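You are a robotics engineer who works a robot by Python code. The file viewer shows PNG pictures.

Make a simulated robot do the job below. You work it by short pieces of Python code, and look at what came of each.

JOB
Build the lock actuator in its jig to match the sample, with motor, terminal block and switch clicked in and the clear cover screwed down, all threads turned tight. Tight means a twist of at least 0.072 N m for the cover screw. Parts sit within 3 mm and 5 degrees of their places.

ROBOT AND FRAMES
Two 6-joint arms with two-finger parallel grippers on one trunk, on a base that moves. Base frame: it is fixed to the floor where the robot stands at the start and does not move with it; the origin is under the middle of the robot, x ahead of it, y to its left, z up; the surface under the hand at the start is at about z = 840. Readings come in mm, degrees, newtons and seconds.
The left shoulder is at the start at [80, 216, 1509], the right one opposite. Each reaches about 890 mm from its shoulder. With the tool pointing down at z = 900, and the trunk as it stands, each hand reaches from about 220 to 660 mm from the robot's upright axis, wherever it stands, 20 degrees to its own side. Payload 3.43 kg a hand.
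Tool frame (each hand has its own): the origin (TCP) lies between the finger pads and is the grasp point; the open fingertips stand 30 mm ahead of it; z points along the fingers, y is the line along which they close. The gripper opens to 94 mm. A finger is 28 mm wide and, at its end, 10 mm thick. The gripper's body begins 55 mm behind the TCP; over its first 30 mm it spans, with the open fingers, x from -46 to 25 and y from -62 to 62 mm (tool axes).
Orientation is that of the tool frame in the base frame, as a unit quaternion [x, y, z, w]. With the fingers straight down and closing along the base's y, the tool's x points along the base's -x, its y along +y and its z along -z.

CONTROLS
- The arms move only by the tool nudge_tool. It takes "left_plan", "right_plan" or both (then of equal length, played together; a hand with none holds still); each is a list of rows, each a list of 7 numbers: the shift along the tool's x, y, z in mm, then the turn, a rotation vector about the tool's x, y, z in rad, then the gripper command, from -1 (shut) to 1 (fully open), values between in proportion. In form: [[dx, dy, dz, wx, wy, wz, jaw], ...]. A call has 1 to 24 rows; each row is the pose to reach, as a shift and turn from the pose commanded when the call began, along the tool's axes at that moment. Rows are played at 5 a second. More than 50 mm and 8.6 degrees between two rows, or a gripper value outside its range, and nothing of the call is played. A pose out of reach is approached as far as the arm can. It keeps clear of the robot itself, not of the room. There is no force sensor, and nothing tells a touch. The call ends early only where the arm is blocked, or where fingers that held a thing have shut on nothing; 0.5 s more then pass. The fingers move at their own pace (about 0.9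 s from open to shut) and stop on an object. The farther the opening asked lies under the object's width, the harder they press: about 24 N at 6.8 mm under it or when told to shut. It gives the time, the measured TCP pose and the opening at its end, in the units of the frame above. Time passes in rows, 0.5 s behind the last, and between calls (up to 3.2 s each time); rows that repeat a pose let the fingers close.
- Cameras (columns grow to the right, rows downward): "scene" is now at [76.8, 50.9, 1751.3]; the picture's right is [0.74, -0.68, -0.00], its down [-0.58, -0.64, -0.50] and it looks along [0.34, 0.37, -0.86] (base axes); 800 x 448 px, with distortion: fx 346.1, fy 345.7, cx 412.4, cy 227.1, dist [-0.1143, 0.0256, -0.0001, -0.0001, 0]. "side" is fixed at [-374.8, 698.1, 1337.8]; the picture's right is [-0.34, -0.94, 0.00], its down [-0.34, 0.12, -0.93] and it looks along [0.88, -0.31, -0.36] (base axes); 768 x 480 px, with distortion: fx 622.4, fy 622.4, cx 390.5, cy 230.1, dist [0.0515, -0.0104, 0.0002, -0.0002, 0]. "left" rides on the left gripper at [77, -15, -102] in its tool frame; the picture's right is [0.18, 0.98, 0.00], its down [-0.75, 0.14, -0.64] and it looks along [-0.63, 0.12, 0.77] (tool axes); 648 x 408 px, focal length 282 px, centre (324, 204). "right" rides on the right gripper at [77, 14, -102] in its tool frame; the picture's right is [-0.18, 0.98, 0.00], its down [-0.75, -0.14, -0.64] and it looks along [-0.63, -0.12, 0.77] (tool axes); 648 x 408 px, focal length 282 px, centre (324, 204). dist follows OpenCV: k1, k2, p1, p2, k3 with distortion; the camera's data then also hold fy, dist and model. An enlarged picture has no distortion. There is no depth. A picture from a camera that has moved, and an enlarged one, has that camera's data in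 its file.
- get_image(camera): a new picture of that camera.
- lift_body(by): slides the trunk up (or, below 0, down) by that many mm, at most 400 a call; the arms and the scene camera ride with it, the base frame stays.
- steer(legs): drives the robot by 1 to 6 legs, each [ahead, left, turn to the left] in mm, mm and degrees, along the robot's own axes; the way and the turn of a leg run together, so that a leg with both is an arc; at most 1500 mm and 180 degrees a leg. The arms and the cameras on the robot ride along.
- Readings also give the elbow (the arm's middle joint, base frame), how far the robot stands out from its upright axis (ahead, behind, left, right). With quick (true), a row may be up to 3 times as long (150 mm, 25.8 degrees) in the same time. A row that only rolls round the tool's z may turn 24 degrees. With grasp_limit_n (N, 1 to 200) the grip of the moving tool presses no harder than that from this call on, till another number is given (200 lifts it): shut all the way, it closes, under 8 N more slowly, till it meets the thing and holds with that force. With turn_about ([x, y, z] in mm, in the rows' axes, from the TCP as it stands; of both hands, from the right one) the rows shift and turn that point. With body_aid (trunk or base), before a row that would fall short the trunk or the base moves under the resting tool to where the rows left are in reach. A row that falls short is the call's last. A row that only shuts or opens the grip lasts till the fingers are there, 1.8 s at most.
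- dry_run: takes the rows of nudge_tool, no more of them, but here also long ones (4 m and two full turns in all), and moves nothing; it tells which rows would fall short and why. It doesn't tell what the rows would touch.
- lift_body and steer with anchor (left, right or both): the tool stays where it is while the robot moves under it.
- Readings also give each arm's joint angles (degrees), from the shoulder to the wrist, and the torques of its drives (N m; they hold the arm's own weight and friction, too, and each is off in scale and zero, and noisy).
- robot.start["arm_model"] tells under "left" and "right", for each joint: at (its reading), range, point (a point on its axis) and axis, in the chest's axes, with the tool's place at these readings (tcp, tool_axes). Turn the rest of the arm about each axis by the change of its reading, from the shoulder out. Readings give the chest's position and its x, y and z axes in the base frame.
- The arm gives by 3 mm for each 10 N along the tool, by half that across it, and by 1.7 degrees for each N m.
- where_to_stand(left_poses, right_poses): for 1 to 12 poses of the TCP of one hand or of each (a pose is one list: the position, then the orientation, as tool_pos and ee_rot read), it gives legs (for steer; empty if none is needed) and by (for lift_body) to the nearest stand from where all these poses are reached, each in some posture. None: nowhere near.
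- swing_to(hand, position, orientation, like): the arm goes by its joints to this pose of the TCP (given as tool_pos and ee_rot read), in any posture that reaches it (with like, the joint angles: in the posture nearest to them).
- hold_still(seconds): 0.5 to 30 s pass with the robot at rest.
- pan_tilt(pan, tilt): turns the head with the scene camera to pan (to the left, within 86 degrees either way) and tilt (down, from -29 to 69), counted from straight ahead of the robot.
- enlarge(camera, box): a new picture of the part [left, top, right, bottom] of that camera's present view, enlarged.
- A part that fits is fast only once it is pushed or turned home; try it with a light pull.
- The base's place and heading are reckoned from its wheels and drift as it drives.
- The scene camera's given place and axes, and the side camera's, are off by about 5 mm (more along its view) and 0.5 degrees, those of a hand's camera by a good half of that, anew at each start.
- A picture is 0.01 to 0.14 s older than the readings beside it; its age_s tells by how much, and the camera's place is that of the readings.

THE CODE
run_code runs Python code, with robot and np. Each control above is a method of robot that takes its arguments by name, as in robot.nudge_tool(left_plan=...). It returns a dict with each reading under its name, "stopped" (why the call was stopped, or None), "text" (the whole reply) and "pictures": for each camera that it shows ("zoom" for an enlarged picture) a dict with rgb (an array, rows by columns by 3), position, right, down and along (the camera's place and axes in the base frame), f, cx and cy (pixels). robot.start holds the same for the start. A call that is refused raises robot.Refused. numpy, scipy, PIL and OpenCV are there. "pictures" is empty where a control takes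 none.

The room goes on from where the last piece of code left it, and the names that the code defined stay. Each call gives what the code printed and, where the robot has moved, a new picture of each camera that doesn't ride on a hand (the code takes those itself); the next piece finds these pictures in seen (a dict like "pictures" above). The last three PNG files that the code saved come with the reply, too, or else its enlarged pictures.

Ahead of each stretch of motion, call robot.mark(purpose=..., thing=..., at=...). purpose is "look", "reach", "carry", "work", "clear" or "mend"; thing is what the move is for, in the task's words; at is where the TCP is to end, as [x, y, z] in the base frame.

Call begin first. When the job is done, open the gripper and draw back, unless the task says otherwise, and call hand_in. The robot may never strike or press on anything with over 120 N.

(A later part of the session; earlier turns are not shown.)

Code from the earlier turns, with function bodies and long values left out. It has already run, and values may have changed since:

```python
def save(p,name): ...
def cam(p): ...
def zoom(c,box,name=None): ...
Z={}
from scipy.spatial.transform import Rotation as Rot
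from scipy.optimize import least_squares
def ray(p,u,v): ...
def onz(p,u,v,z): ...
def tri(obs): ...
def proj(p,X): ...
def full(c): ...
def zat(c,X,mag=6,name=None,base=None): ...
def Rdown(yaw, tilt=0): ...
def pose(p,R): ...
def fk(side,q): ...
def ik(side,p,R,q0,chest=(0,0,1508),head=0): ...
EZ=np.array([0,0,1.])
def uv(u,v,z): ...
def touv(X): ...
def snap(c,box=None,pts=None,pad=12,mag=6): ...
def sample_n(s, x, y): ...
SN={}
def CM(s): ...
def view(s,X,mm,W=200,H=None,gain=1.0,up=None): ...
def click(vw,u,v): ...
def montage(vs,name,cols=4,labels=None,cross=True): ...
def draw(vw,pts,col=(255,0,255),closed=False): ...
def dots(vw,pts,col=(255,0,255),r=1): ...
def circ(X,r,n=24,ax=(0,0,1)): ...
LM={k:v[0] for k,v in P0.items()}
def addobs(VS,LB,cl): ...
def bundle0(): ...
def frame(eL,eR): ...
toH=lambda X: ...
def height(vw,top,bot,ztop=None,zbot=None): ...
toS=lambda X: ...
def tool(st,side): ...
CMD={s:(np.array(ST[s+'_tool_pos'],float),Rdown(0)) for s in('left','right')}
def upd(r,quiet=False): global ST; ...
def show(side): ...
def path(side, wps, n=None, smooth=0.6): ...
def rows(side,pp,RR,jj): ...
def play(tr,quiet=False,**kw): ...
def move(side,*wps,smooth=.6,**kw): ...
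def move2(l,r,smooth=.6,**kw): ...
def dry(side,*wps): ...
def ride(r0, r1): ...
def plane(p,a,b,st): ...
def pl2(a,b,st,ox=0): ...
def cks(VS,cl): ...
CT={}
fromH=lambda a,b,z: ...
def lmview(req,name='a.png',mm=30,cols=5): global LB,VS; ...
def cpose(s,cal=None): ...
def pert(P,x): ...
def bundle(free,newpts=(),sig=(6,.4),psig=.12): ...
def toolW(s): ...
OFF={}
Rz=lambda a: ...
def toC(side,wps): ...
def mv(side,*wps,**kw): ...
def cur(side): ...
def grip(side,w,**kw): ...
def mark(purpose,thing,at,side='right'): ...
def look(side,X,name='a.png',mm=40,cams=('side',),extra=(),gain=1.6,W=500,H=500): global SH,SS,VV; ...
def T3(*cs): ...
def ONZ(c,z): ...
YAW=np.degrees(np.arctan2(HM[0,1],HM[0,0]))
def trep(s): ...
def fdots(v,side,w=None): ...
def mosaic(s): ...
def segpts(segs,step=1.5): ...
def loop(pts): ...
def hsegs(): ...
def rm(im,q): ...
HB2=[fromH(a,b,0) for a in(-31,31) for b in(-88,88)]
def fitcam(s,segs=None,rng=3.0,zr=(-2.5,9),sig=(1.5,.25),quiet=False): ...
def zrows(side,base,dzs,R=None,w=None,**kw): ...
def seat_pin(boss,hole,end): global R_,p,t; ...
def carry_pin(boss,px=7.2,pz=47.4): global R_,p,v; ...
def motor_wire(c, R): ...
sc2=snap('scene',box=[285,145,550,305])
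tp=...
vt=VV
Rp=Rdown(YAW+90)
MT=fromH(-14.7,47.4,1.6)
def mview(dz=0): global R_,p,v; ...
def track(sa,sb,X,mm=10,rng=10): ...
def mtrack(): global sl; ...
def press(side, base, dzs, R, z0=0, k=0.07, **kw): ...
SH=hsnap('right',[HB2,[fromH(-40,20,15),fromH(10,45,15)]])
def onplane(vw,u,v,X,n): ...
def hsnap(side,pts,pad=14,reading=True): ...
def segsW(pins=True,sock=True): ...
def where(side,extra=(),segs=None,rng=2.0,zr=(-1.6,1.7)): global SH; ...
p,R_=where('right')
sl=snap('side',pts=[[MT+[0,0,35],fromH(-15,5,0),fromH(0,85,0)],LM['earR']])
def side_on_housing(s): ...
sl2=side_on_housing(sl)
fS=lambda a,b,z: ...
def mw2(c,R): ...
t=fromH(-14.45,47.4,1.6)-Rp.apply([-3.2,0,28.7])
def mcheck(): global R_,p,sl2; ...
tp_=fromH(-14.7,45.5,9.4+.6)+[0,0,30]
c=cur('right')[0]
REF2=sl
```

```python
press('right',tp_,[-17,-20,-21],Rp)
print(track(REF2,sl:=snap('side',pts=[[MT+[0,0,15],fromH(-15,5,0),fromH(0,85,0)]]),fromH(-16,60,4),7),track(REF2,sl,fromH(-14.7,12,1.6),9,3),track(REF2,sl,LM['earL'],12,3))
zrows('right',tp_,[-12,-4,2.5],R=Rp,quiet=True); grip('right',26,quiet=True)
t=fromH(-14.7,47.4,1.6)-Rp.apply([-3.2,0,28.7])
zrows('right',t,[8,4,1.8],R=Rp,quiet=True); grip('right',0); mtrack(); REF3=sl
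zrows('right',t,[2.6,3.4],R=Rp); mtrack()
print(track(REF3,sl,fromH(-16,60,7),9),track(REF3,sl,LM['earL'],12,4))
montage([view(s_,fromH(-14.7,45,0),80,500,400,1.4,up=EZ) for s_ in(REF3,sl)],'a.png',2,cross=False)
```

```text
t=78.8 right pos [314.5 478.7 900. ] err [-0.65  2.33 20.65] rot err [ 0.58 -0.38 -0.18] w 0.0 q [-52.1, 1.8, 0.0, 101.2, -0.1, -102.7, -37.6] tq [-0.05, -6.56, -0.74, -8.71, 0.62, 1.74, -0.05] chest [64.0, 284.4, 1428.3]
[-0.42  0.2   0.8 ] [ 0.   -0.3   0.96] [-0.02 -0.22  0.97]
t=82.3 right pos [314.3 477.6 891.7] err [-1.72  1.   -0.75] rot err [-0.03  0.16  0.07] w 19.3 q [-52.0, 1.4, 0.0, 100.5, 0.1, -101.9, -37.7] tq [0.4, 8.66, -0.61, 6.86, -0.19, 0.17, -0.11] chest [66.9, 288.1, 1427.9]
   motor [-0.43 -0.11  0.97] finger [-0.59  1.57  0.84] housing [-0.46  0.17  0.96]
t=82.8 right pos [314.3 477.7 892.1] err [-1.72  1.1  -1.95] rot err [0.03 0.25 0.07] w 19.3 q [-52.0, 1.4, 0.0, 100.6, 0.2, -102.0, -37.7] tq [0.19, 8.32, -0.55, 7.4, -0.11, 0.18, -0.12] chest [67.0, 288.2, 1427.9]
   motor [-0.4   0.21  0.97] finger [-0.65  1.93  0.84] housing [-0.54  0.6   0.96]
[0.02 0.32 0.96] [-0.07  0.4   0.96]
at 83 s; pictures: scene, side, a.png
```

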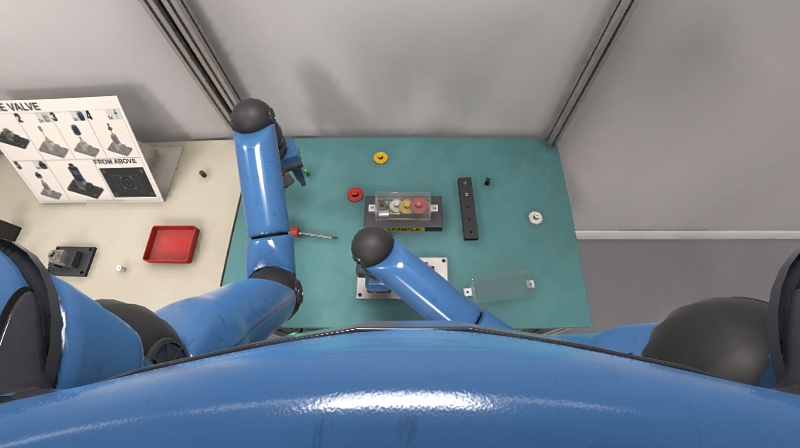

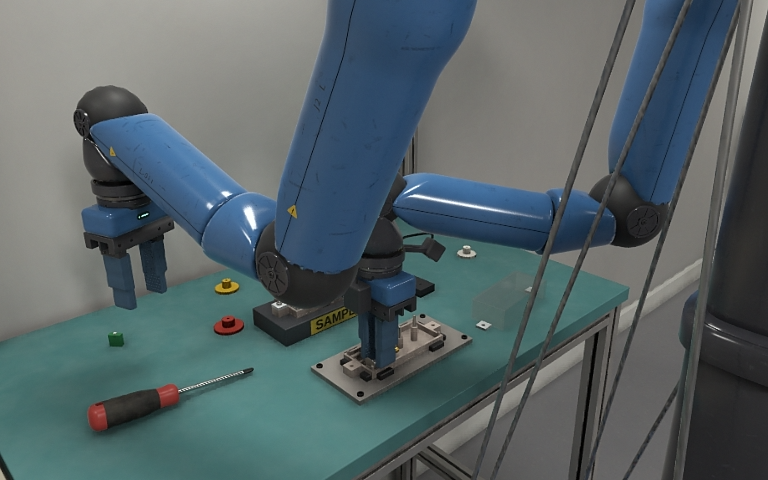

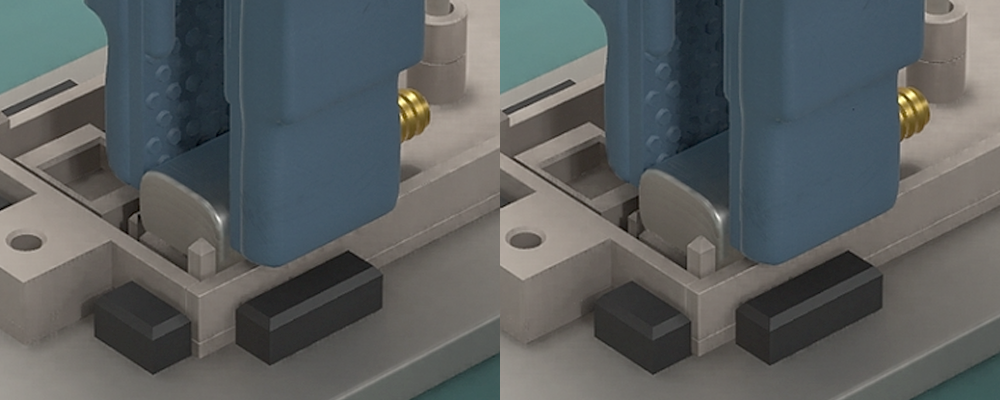

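```python
zrows('right',t,[4.5,5.6],R=Rp); sl=snap('side',pts=[[MT+[0,0,15],fromH(-15,5,0),fromH(0,85,0)],LM['earR']])
print(track(REF3,sl,fromH(-16,60,7),9),track(REF3,sl,LM['earL'],12,5),track(REF3,sl,fromH(-25.8,64.8,4),6,5),track(SN['side0'],sl,LM['earR'],12,5))
montage([view(s_,fromH(-14.7,45,0),80,500,400,1.4,up=EZ) for s_ in(REF3,sl)],'a.png',2,cross=False)
```

```text
t=83.7 right pos [314.9 476.4 894.9] err [-1.12 -0.2  -1.35] rot err [0.03 0.25 0.07] w 19.3 q [-51.9, 1.4, 0.0, 101.0, 0.2, -102.4, -37.7] tq [0.21, 9.22, -0.37, 7.79, -0.1, 0.06, -0.08] chest [67.0, 288.2, 1427.9]
[-0.01  2.98  0.97] [0.02 2.98 0.92] [-0.01  3.02  0.96] [-0.07  2.65  0.95]
at 84 s; pictures: scene, side, a.png
```

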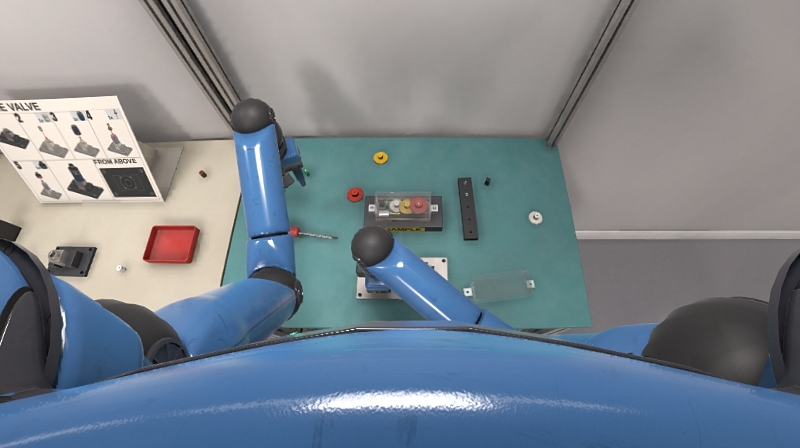

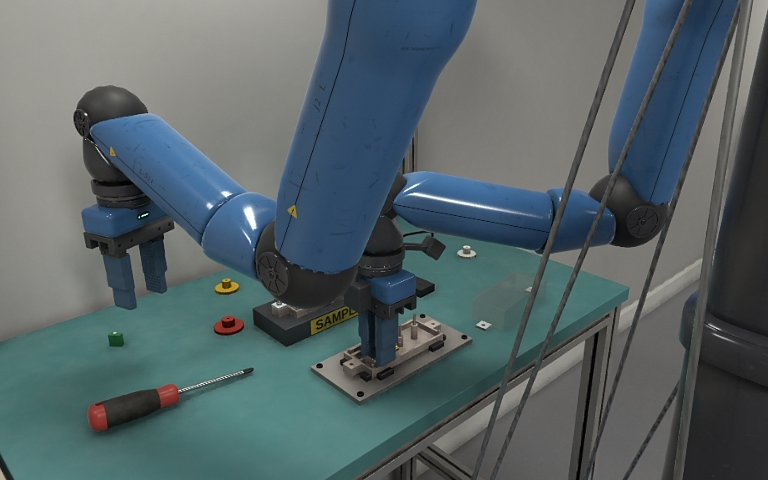

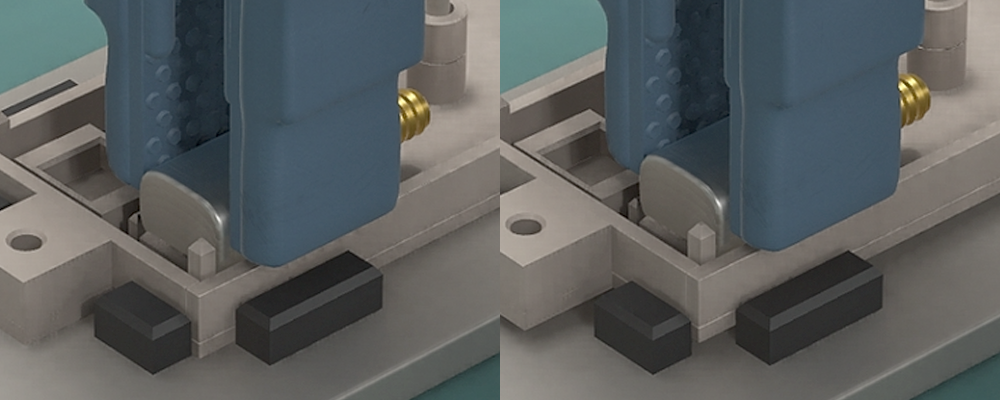

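```python
zrows('right',t,[3.5,2,1],R=Rp)
mark('clear','motor',t+[0,0,45]); grip('right',26,quiet=True)
sl=snap('side',pts=[LM['earL'],LM['earR'],LM['switch'],tp]); print(track(SN['side0'],sl,LM['earL'],12,5),track(SN['side0'],sl,LM['earR'],12,5),'switch',track(SN['side0'],sl,LM['switch'],24,5),'term',track(vt[1]['snap'],sl,tp,18,5))
zs=dict(Z['l_sw']); 
def cz(zp,s,u,v): return s,np.array([(u-zp['cx'])/zp['f'],(v-zp['cy'])/zp['f']])
C=[T3(cz(Z['l_sw'],SN['left0'],*a),cz(Z['s_sw'],SN['side0'],*b)) for a,b in[((346,226),(414,199)),((408,279),(244,189)),((360,310),(283,150)),((300,256),(452,160))]]
C=np.array(C);print(C,np.linalg.norm(C-np.roll(C,1,0),axis=1)); SW=C.mean(0); d=(C[1]-C[0]+C[2]-C[3]); swyaw=np.degrees(np.arctan2(d[1],d[0])); print(SW,swyaw)
Ct=np.array([T3(click(vt[1],a[0]-333,a[1]),click(vt[2],b[0]-666,b[1])) for a,b in[((440,133),(823,110)),((537,124),(912,151)),((561,161),(874,228)),((465,169),(786,187))]]); print(Ct,np.linalg.norm(Ct-np.roll(Ct,1,0),axis=1))
TM=Ct.mean(0); d=Ct[0]-Ct[3]+Ct[1]-Ct[2]; tyaw=np.degrees(np.arctan2(d[1],d[0])); print(TM,tyaw)
def box_wire(top,R,l,w,h):
    c=[top+R.apply([x*l/2,y*w/2,0]) for x,y in[(1,1),(1,-1),(-1,-1),(-1,1)]]; b=[q+R.apply([0,0,-h]) for q in c]
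    return loop(c)+loop(b)+list(zip(c,b))
def dseg(w,S,step=1.5,col=(255,0,255)): dots(w,np.vstack([segpts(S,step)[0]]),col,r=.8)
W_=[view(sl,SW-[0,0,9],40,333,333,1.4,up=EZ),view(SN['left0'],SW-[0,0,9],40,333,333,1.4),view(sl,TM-[0,0,9],40,333,333,1.4,up=EZ)]
for w in W_[:2]: dseg(w,box_wire(SW,Rz(swyaw),18,7.5,19),2)
dseg(W_[2],box_wire(TM,Rz(tyaw),12,12,22),2)
montage(W_,'a.png',3,cross=False)
```

```text
t=84.3 right pos [314.2 478.1 891.1] err [-1.82  1.5  -0.55] rot err [-0.03  0.16  0.17] w 19.3 q [-52.0, 1.4, 0.0, 100.5, 0.2, -101.9, -37.7] tq [-0.1, 8.43, -0.78, 6.63, -0.36, 0.2, -0.07] chest [66.9, 288.1, 1428.0]
[-0.44  0.04  0.96] [-0.22 -0.07  0.97] switch [-0.01  0.05  0.96] term [0.57 2.45 0.12]
[[506.34 803.03 859.91]
 [513.9  819.13 859.97]
 [520.85 815.87 859.97]
 [512.75 799.67 860.13]] [ 7.25 17.79  7.67 18.11]
[513.46 809.43 860.  ] 64.13811278750029
[[690.79 339.79 863.02]
 [689.91 327.91 862.98]
 [677.72 328.89 863.07]
 [678.53 340.57 863.26]] [12.29 11.92 12.23 11.71]
[684.24 334.29 863.08] -4.119953844278954
at 85 s; pictures: scene, side, a.png
```

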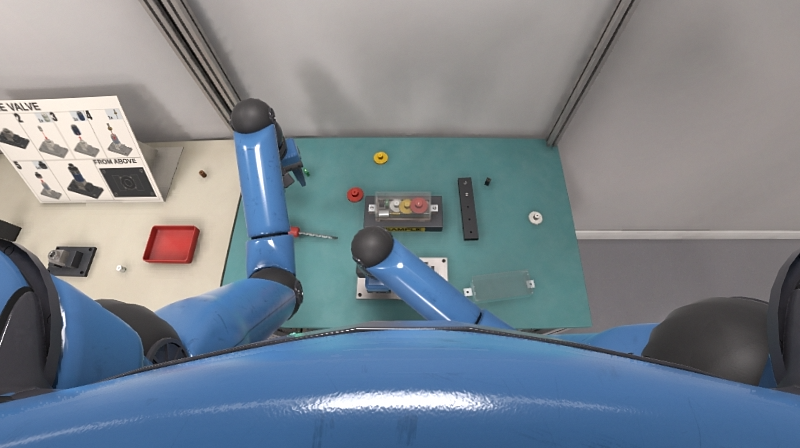

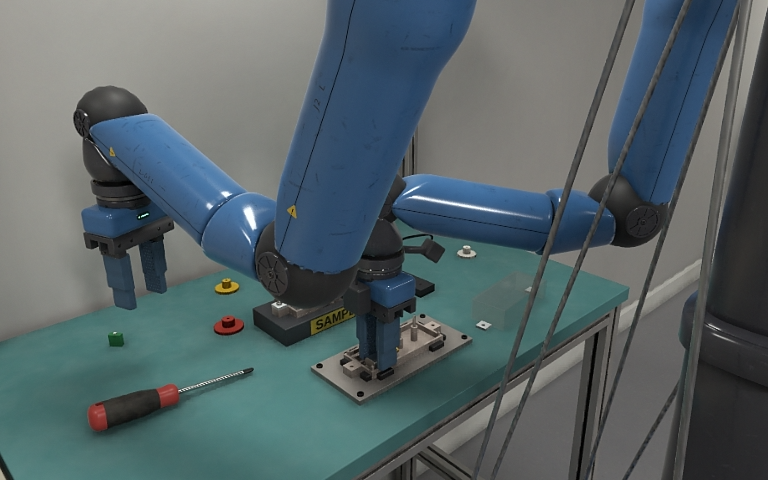

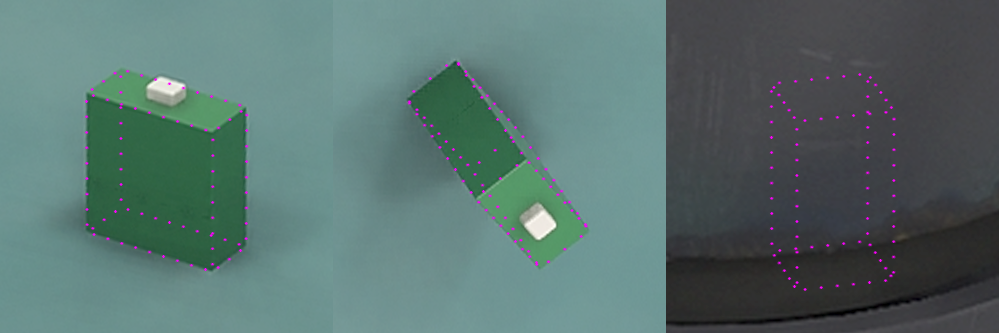

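```python
def mv2(l,r,**kw): return move2(toC('left',l),toC('right',r),**kw)
OFF_J=np.array([-1.1,-5.2,0.2])
Rs=Rdown(swyaw); gs=SW-Rs.apply([1.5,0,23]); OFF['left'][0]=np.array([.3,-4.9,1.2])
Rt=Rdown(tyaw+90); gt=TM-Rt.apply([6.5,0,25.5]); OFF['right'][0]=np.array([-.8,-5.8,.3]); c=cur('right')[0]
mark('reach','switch',gs,'left')
mv2([(gs+[0,0,40],Rs,22,30),(gs,Rs,20,12)],[(c+[0,0,50],Rp,26,20),(uv(565,140,942),None,26,40),(gt+[0,0,35],Rt,26,40)])
look('left',SW-[0,0,9],None,mm=50,H=450)
for w in VV: dseg(w,box_wire(SW,Rz(swyaw),18,7.5,19),2); fdots(w,'left')
montage(VV,'a.png',2,cross=False)
sl=snap('side',pts=[HB2]); save(view(sl,fromH(0,25,0),130,900,560,1.3,up=EZ),'b.png')
```

```text
t=88.6 left pos [512.4 815.5 881.7] err [-1.41 -0.18 -0.1 ] rot err [-0.13 -0.22 -0.12] w 21.7 q [9.1, 34.5, 0.0, 50.6, 0.3, -84.9, 30.9] tq [1.49, 18.74, 0.5, 6.59, 0.0, 0.0, -0.03] chest [67.0, 288.1, 1427.9]
t=88.6 right pos [686.  346.6 922.8] err [ 0.5   0.03 -0.48] rot err [0.25 0.07 0.21] w 26.1 q [-1.8, 25.3, 0.0, 73.3, 0.3, -98.6, -60.5] tq [-0.63, 14.65, -0.34, 7.34, -0.17, 0.18, -0.13] chest [67.0, 288.1, 1427.9]
at 89 s; pictures: scene, side, a.png, b.png
```

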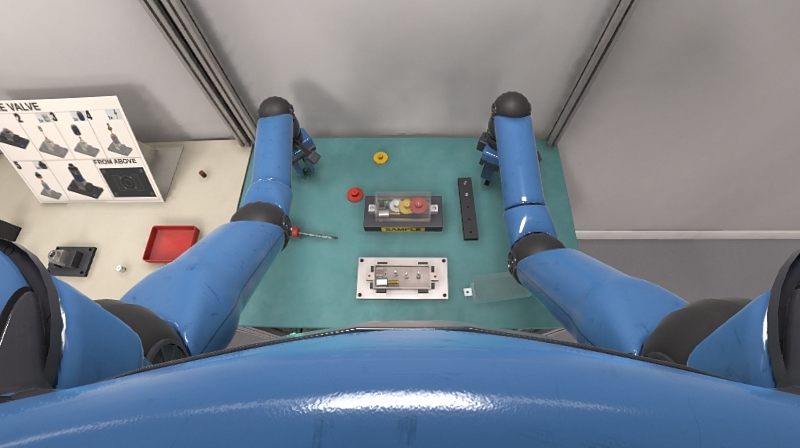

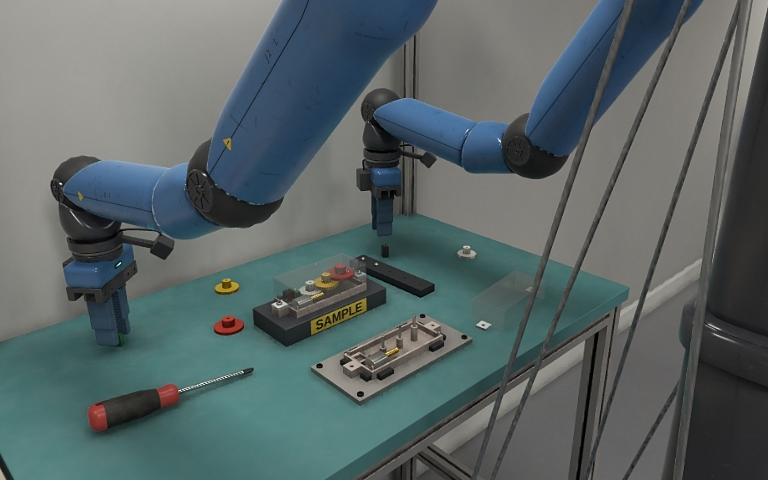

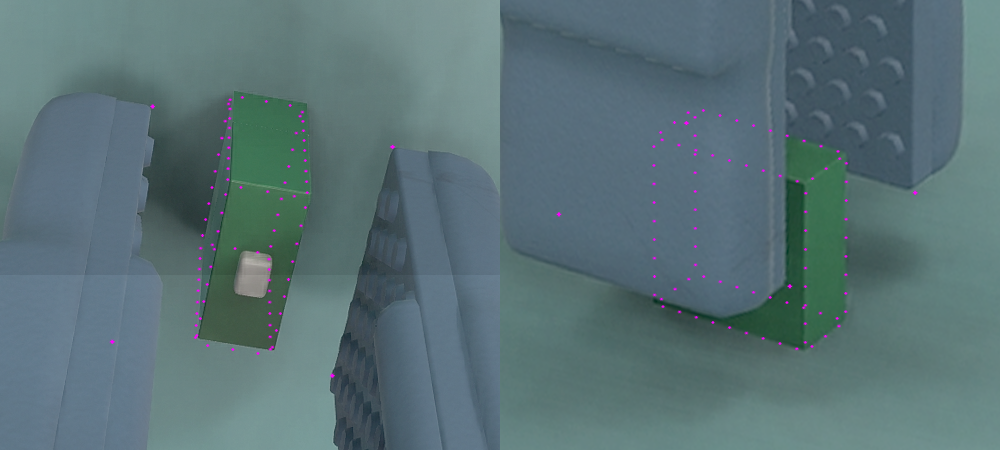

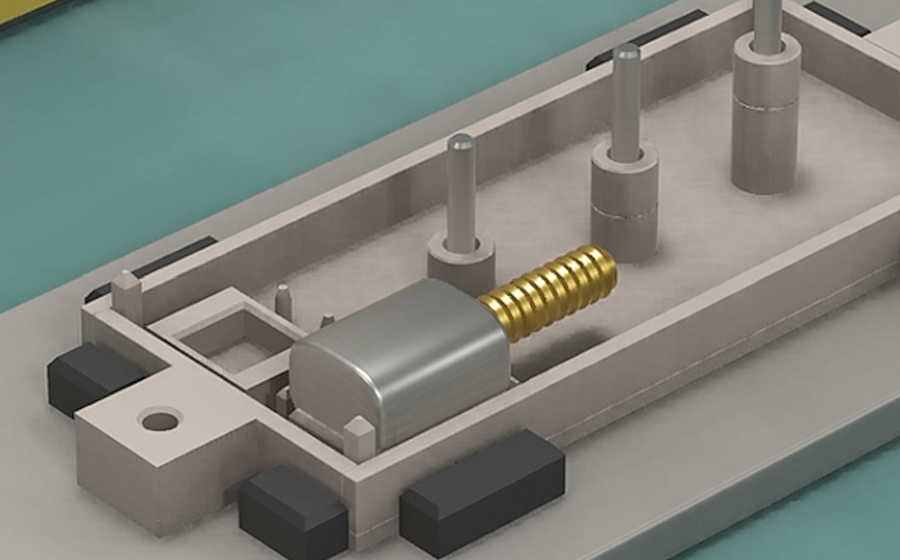

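```python
grip('left',0)
look('left',SW-[0,0,11]+Rs.apply([8,0,0]),None,mm=30,H=600,gain=1.8)
for w in VV: dseg(w,box_wire(SW,Rz(swyaw),18,7.5,19),3); fdots(w,'left')
montage(VV,'a.png',2,cross=False)
```

```text
t=89.3 left pos [512.3 815.5 881.3] err [-1.51 -0.18 -0.5 ] rot err [-0.07 -0.32  0.29] w 6.7 q [9.1, 34.5, 0.0, 50.5, 0.3, -84.8, 31.4] tq [1.08, 19.14, 0.91, 6.96, 0.07, -0.1, -0.09] chest [67.0, 288.1, 1428.0]
at 89 s; pictures: scene, side, a.png
```

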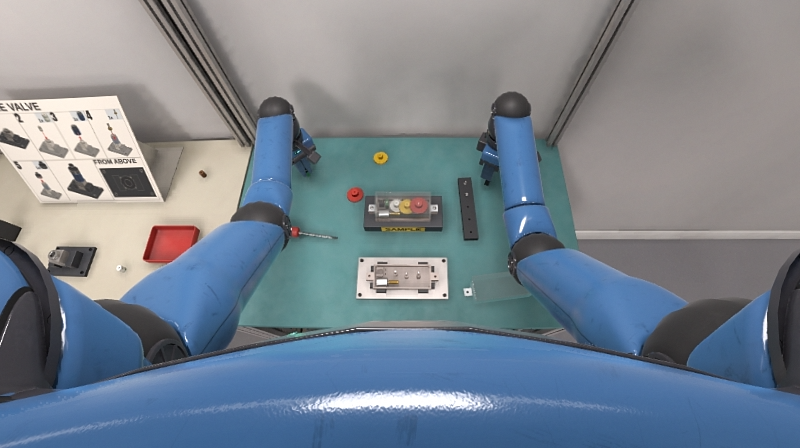

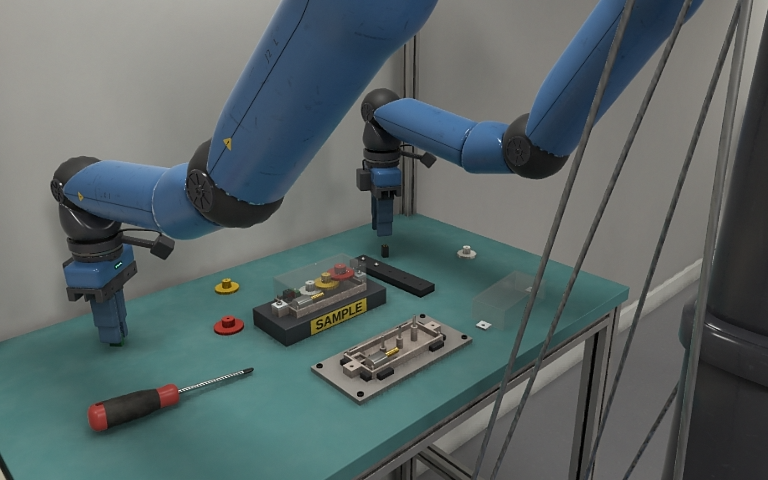

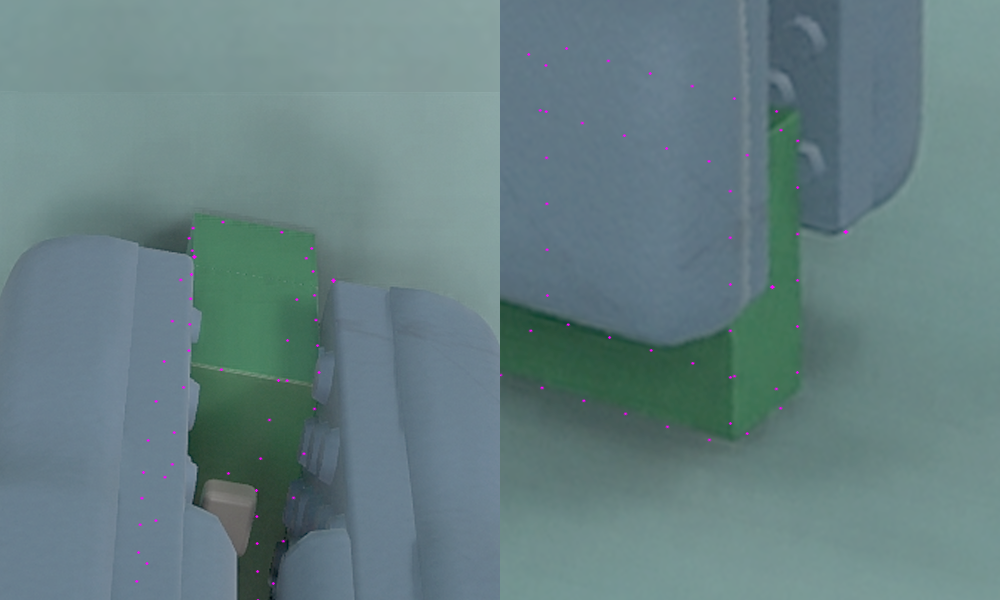

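```python
def inhand(side,hand,other,fing,x0,pitch_sig=.7):
    # hand/other: [(point in part axes (tool-like), click)], fing: [(tool point, click)]
    p0,R0=toolW(hand[0][1][0]); t_,Mt=CT[side]
    def f(x):
        Rp_=Rot.from_euler('y',x[6],degrees=True); Rw=Rot.from_rotvec(np.radians(x[7:10]))*R0; r=[]
        for X,(s,q) in hand: d=(x[3:6]+Rp_.apply(X)-t_)@Mt; r+=list((d[:2]/d[2]-q)*d[2]/.08)
        for X,(s,q) in [(x[3:6]+Rp_.apply(X),c) for X,c in other]+list(fing):
            o,M=cpose(s); d=(p0+x[:3]+Rw.apply(X)-o)@M; r+=list((d[:2]/d[2]-q)*d[2]/.15)
        return np.r_[r,x[:3]/1.5,(x[3:6]-x0)/[2,.3,2],x[6]/pitch_sig,x[7:]/.2]
    so=least_squares(f,np.r_[0,0,0,x0,0,0,0,0]); print('tool shift',so.x[:3],'part',so.x[3:6],'pitch',so.x[6].round(2),'res',so.fun[:-10].round(1)); return so.x[3:6],so.x[6]
h=lambda u,v:click(VV[0],u,v); o_=lambda u,v:click(VV[1],u-500,v)
PS,pit=inhand('left',[((9,-3.75,0),h(194,212)),((9,3.75,0),h(316,233)),((9,-3.75,-19),h(191,365))],[((9,3.75,0),o_(735,439)),((9,-3.75,0),o_(802,385)),((9,-3.75,-19),o_(801,111))],[((13.7,4.1,30),o_(768,290)),((13.7,-4.1,30),o_(838,234))],[1.5,0,42])
R=Rdown(YAW); SWT=fromH(13.16,40.97,-8.9); t=SWT-R.apply(PS)
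OFF['left'][0]=np.array([-.6,-4.7,1.2]); c=cur('left')[0]
mark('carry','switch',t,'left')
mv('left',(c+[0,0,12],Rs,0,12),(c+[0,0,45],Rs,0,25),(uv(585,400,938),R,0,40),([t[0],t[1],938],R,0,35),(t+[0,0,9],R,0,12))
SEG=[s_ for s_ in segsW(sock=False)]
def scheck():
    global p,R_,bot
    p,R_=where('left',segs=SEG,rng=2.5); bot=p+R_.apply(PS); print('switch bottom',toH(bot))
    w=view(SH,SWT+[0,0,12],50,500,500,1.6); dseg(w,box_wire(p+R_.apply(PS-[0,0,19]),R_*Rot.from_quat([0,1,0,0]),18,7.5,19),3); dots(w,[LM['peg1'],LM['peg2']],(0,255,0)); dseg(w,SEG,2,(0,255,0))
    w2=view(SH,fromH(0,30,0),130,500,500,1.4); dseg(w2,SEG,4,(0,255,0))
    montage([w,w2],'a.png',2,cross=False)
scheck()
```

```text
tool shift [ 0.08  0.35 -0.26] part [ 2.29  0.03 41.1 ] pitch 0.6 res [ 1.5  0.5 -1.2  0.  -0.3 -0.8  0.1 -0.3  0.3  0.9 -0.6 -0.9 -0.6  0.1  0.9  0.1]
t=93.0 left pos [343.8 486.9 899. ] err [-0.97  1.72 -1.77] rot err [ 0.02 -0.11 -0.01] w 6.7 q [-30.3, -9.6, 0.0, 113.4, -0.2, -103.6, 29.7] tq [1.16, 5.9, 0.78, 7.6, 0.09, -0.05, -0.05] chest [67.4, 287.8, 1429.1]
fit 424 of 690 inl 355 med px 0.45 x [-0.71 -0.18 -1.25  0.08 -0.33 -0.09]
toolW [344.09 480.33 901.15] off [-0.67 -4.85  0.38] rot [ 0.08 -0.33 -0.24] | vs reading [ 0.29 -6.57  2.15]
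switch bottom [13.27 40.82 -0.73]
at 93 s; pictures: scene, side, a.png
```

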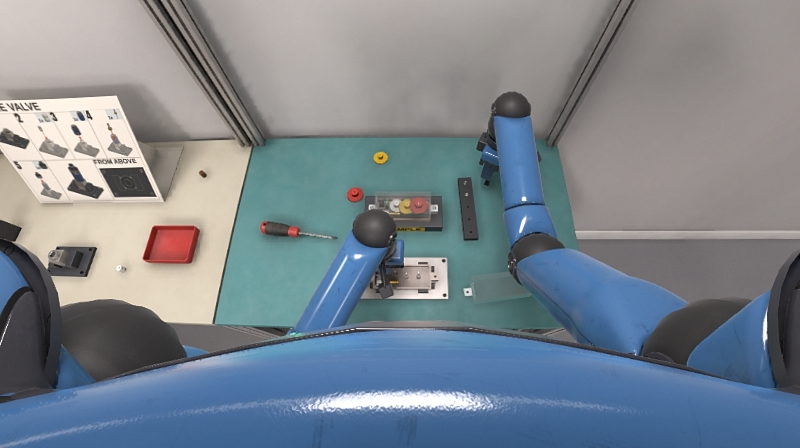

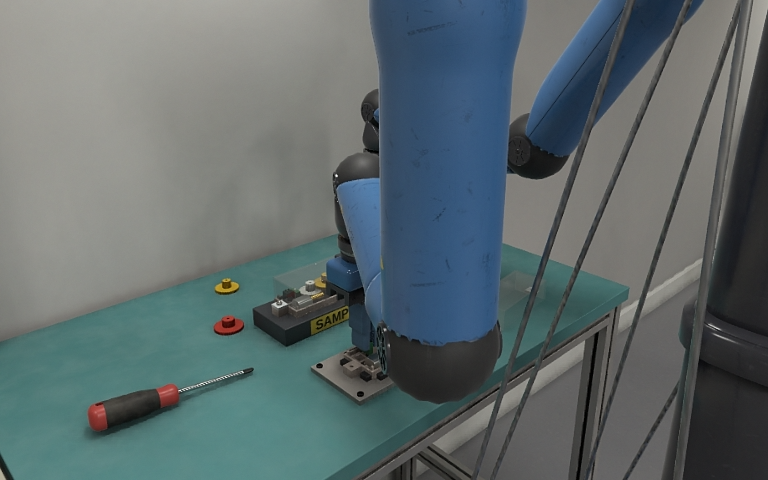

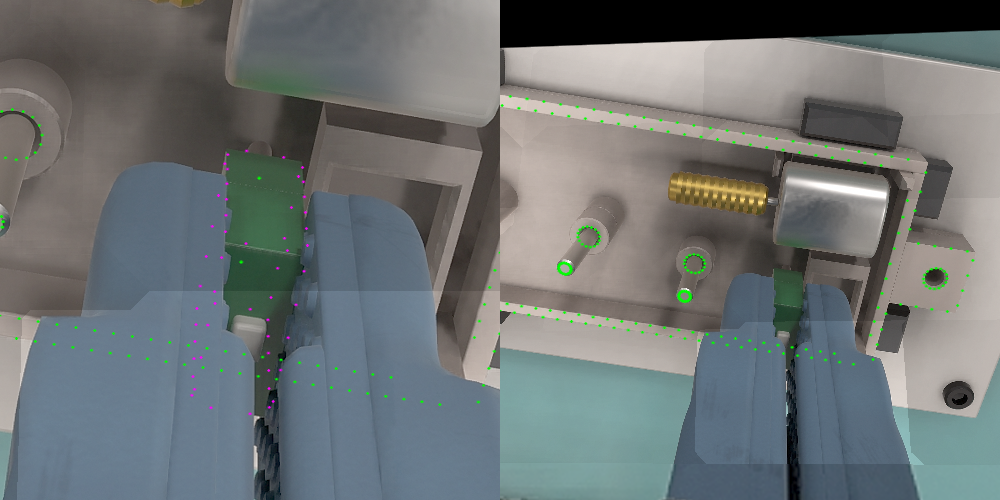

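```python
OFF['left'][0]=p-CMD['left'][0]; t=cur('left')[0]+(SWT-bot)
mark('work','switch',t,'left')
zrows('left',t,[7,5.5,4,2.5,1,-.5,-1.5],R=R); scheck()
sl=snap('side',pts=[[SWT+[0,0,20],LM['earL']]]); save(view(sl,fromH(5,58,0),60,600,450,1.5,up=EZ),'b.png')
```

```text
t=94.6 left pos [342.8 486.1 891.2] err [-1.8   0.83  0.1 ] rot err [ 0.02 -0.11 -0.01] w 6.7 q [-30.3, -9.8, 0.0, 112.1, -0.1, -102.1, 29.7] tq [0.54, 5.44, 0.55, 5.88, -0.08, 0.14, -0.05] chest [66.9, 287.7, 1429.1]
fit 424 of 690 inl 351 med px 0.46 x [-1.07  0.01  1.15  0.05 -0.36 -0.12]
toolW [343.58 480.38 893.09] off [-1.02 -4.89  1.99] rot [ 0.05 -0.36 -0.27] | vs reading [ 0.78 -5.72  1.89]
switch bottom [12.84 41.05 -8.8 ]
at 95 s; pictures: scene, side, a.png, b.png
```

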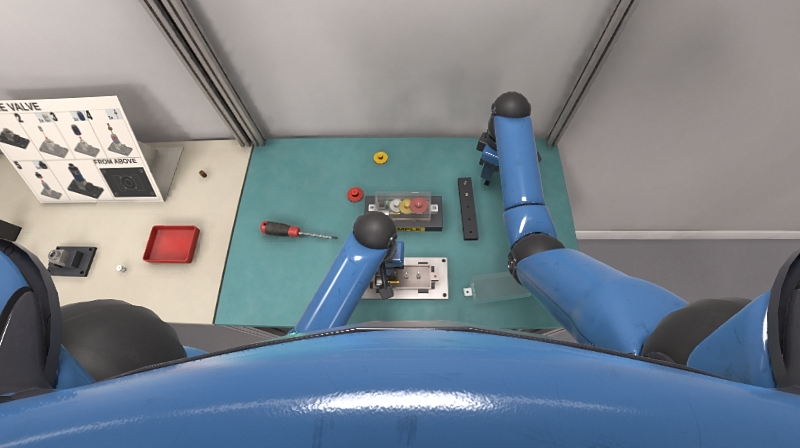

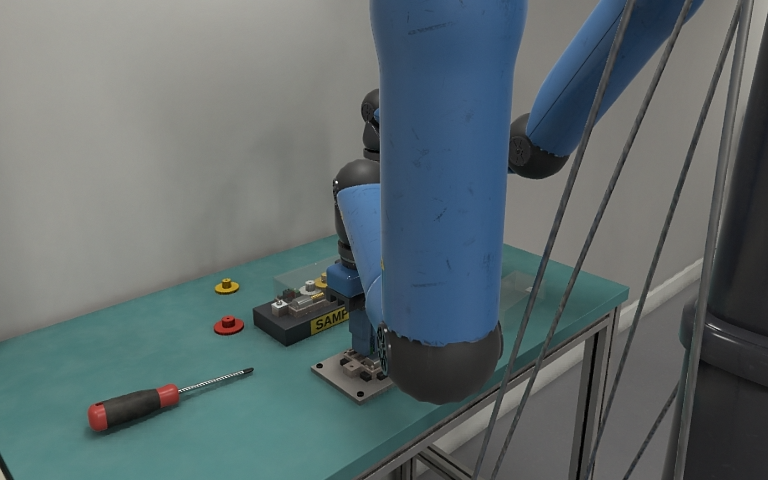

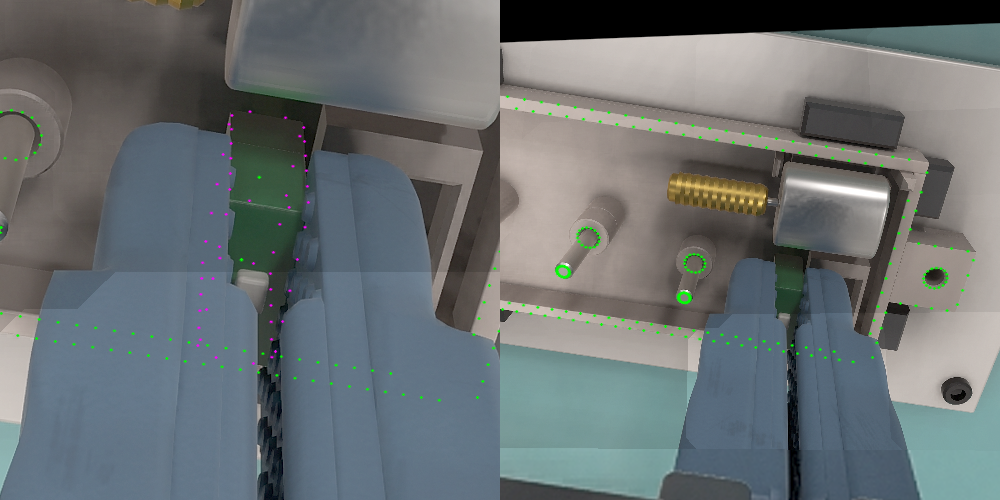

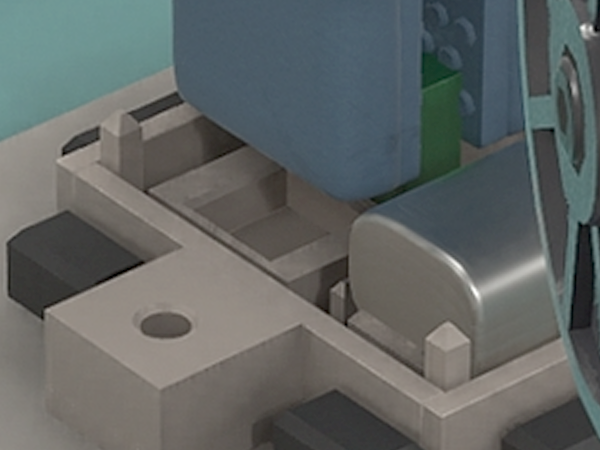

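```python
REF4=sl
def strack():
    global sl
    sl=snap('side',pts=[[SWT+[0,0,20],LM['earL']]]); print('   switch',track(REF4,sl,fromH(4.1,38,10),5,5),'finger',track(REF4,sl,fromH(2,50,4),9,5),'housing',track(REF4,sl,LM['earL'],12,5))
press('left',t,[-4,-6,-7.5],R); strack()
zrows('left',t,[-3,.5,2.2],R=R); strack()
montage([view(s_,fromH(5,58,0),60,500,400,1.5,up=EZ) for s_ in(REF4,sl)],'a.png',2,cross=False)
```

```text
t=95.4 left pos [342.6 486.1 891.2] err [-1.48  0.76  6.1 ] rot err [ 0.21 -0.43 -0.01] w 6.7 q [-30.2, -9.9, 0.0, 112.1, -0.2, -101.9, 29.6] tq [0.26, 1.51, 0.4, 0.84, 0.11, 0.18, -0.07] chest [66.1, 287.3, 1429.4]
   switch [ 0.02 -0.09  0.94] finger [ 0.03 -0.04  0.92] housing [ 0.06 -0.01  0.98]
t=96.3 left pos [343.8 486.2 893. ] err [-0.8   0.93 -1.8 ] rot err [ 0.18 -0.31 -0.12] w 6.7 q [-30.3, -9.8, 0.0, 112.4, -0.2, -102.4, 29.7] tq [0.76, 7.35, 0.59, 7.74, -0.13, -0.12, -0.03] chest [66.8, 288.5, 1429.2]
   switch [-0.09  1.29  0.94] finger [-0.08  1.29  0.88] housing [-0.01  1.4   0.9 ]
at 96 s; pictures: scene, side, a.png
```

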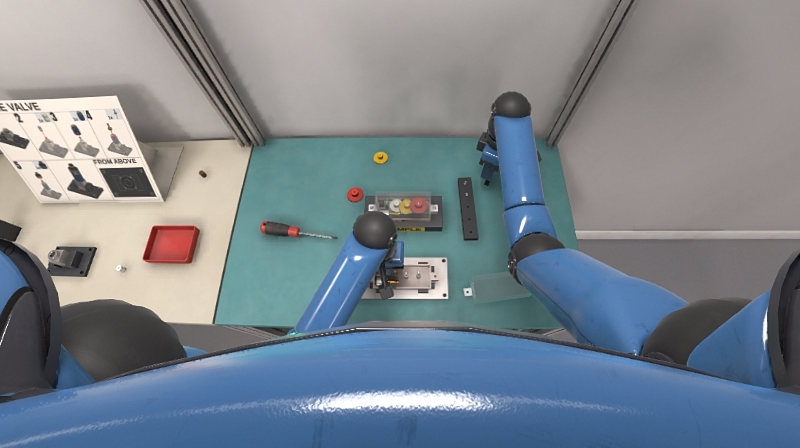

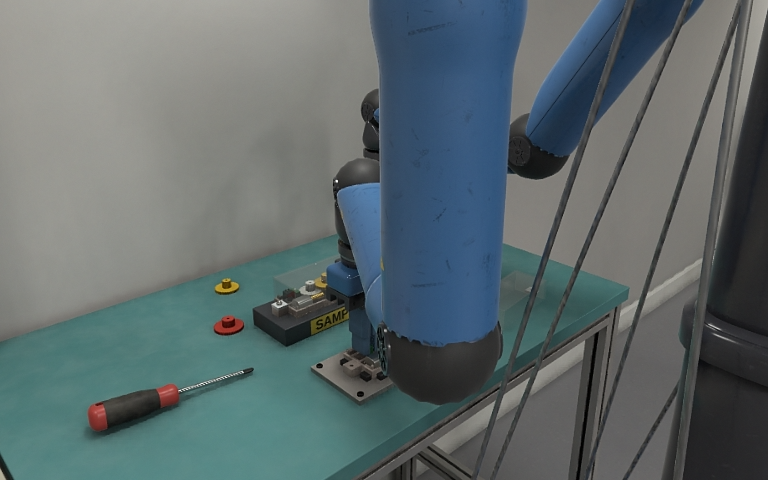

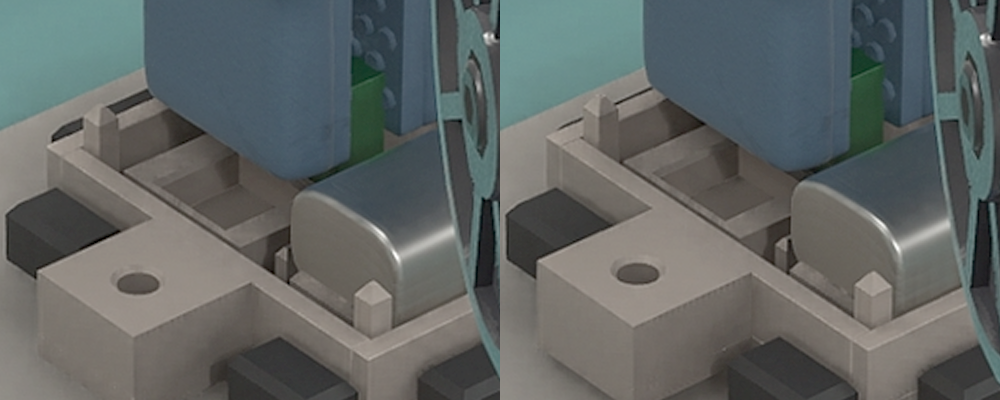

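```python
p,R_=where('left',segs=SEG,rng=2,zr=(-3,1.5)); bot=p+R_.apply(PS); print('switch bottom',toH(bot))
if toH(bot)[2]<-8.5:
    zrows('left',t,[.3,-.8],R=R); mark('clear','switch',t+[0,0,45],'left'); grip('left',15)
sl=snap('side',pts=[LM['yellow'],LM['red']]); print(track(SN['side0'],sl,LM['yellow'],24,5),track(SN['side0'],sl,LM['red'],24,5))
W_=[view(SN['side0'],LM[n]-[0,0,9],52,333,260,1.3,up=EZ) for n in('white','yellow','red')]
GE={'white':(18.9,7.4),'yellow':(20.8,7.4),'red':(22.8,10)}
for w,n in zip(W_,GE):
    dots(w,circ(LM[n],GE[n][1],16));dots(w,circ(LM[n]-[0,0,13],GE[n][0],24));dots(w,circ(LM[n]-[0,0,18],GE[n][0],24))
montage(W_,'a.png',3,cross=False); print([LM[n] for n in GE])
```

```text
fit 423 of 690 inl 356 med px 0.46 x [-1.18  0.57 -2.42 -0.15 -0.39 -0.17]
toolW [343.56 480.53 893.09] off [-1.04 -4.74 -1.7 ] rot [-0.15 -0.39 -0.32] | vs reading [-0.24 -5.67  0.09]
switch bottom [12.84 41.06 -8.79]
t=96.9 left pos [345.4 486.2 892.5] err [0.8  0.93 0.7 ] rot err [ 0.18 -0.31 -0.12] w 6.7 q [-30.3, -9.8, 0.0, 112.1, -0.1, -102.1, 29.7] tq [1.0, 6.27, 0.59, 6.21, -0.09, 0.14, -0.05] chest [66.4, 288.3, 1429.4]
t=97.7 left pos [344.4 486.7 890.1] err [-0.2   1.43 -1.7 ] rot err [ 0.05 -0.22 -0.12] w 14.5 q [-30.3, -9.8, 0.0, 111.9, -0.1, -101.9, 29.7] tq [0.65, 5.41, 0.74, 7.59, -0.01, -0.08, -0.02] chest [67.1, 288.6, 1429.3]
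[0.01 0.08 0.91] [-0.   -0.01  0.93]
[array([635.98, 181.31, 858.85]), array([642.9 , 639.94, 858.94]), array([507.18, 650.93, 858.03])]
at 98 s; pictures: scene, side, a.png
```

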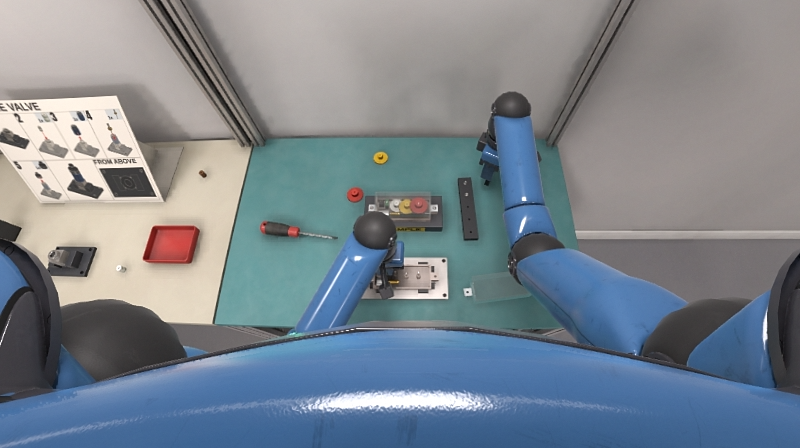

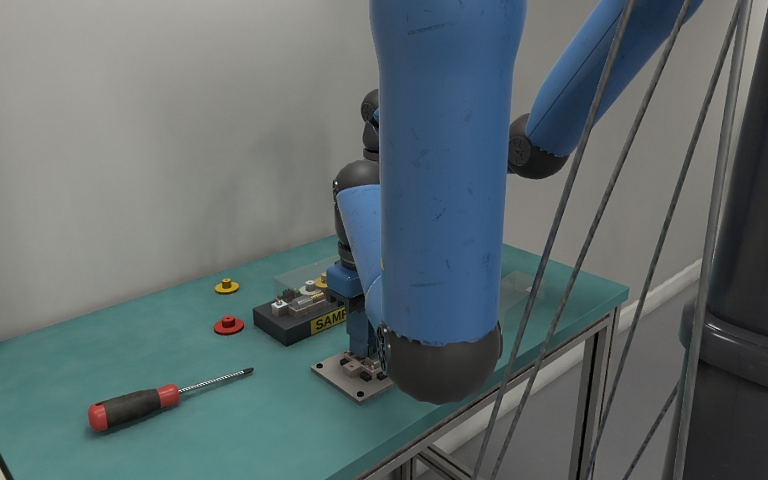

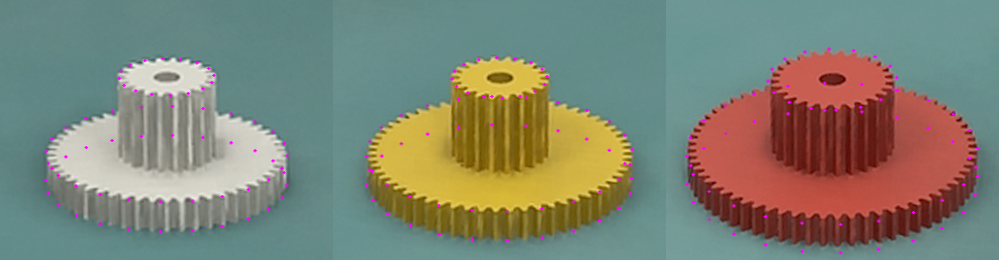

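```python
OFF_JL=np.array([-.8,-4.9,.3])
sc3=snap('scene',box=[470,165,505,195]); sc3['pose']=SN['scene1']['pose']; print('term',track(sc2,sc3,TM-[0,0,8],22,8))
Ry=Rdown(10,-10); gy=LM['yellow']-[0,0,7.5]-Ry.apply([2,0,30])
OFF['left'][0]=np.array([.3,-5.0,.8]); c=cur('left')[0]
gt=TM-Rt.apply([6.5,0,25.3])
mark('reach','terminal block',gt)
mv2([(c+[0,0,42],R,16,20),(uv(600,405,936),R,24,40),(uv(750,400,930),None,28,40),(gy+[0,0,32],Ry,28,30)],[(gt,Rt,24,8)])
look('right',TM-[0,0,9],None,mm=50,H=450)
for w in VV: dseg(w,box_wire(TM,Rz(tyaw),12,12,22),2); fdots(w,'right')
montage(VV,'a.png',2,cross=False)
sl=snap('side',pts=[HB2]); w=view(sl,fromH(0,45,0),90,700,460,1.3,up=EZ); dseg(w,box_wire(SWT+[0,0,19],Rz(YAW),18,7.5,19)[:4],2); save(w,'b.png')
```

```text
term [0.09 4.19 0.4 ]
t=101.2 left pos [638.4 646.9 912.3] err [-1.01  2.52 -0.23] rot err [ 0.03  0.33 -0.24] w 28.6 q [-11.5, 37.4, 0.0, 50.4, 0.4, -78.0, -2.5] tq [1.12, 20.16, 0.36, 7.39, 0.13, 0.14, -0.07] chest [66.7, 288.4, 1429.3]
t=101.2 right pos [684.2 347.8 887.9] err [-1.3   1.23 -0.18] rot err [0.25 0.07 0.28] w 26.1 q [-1.9, 25.5, 0.0, 66.7, 0.3, -92.0, -60.5] tq [-0.15, 14.73, -0.66, 7.37, 0.02, 0.09, -0.08] chest [66.7, 288.4, 1429.3]
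at 101 s; pictures: scene, side, a.png, b.png
```

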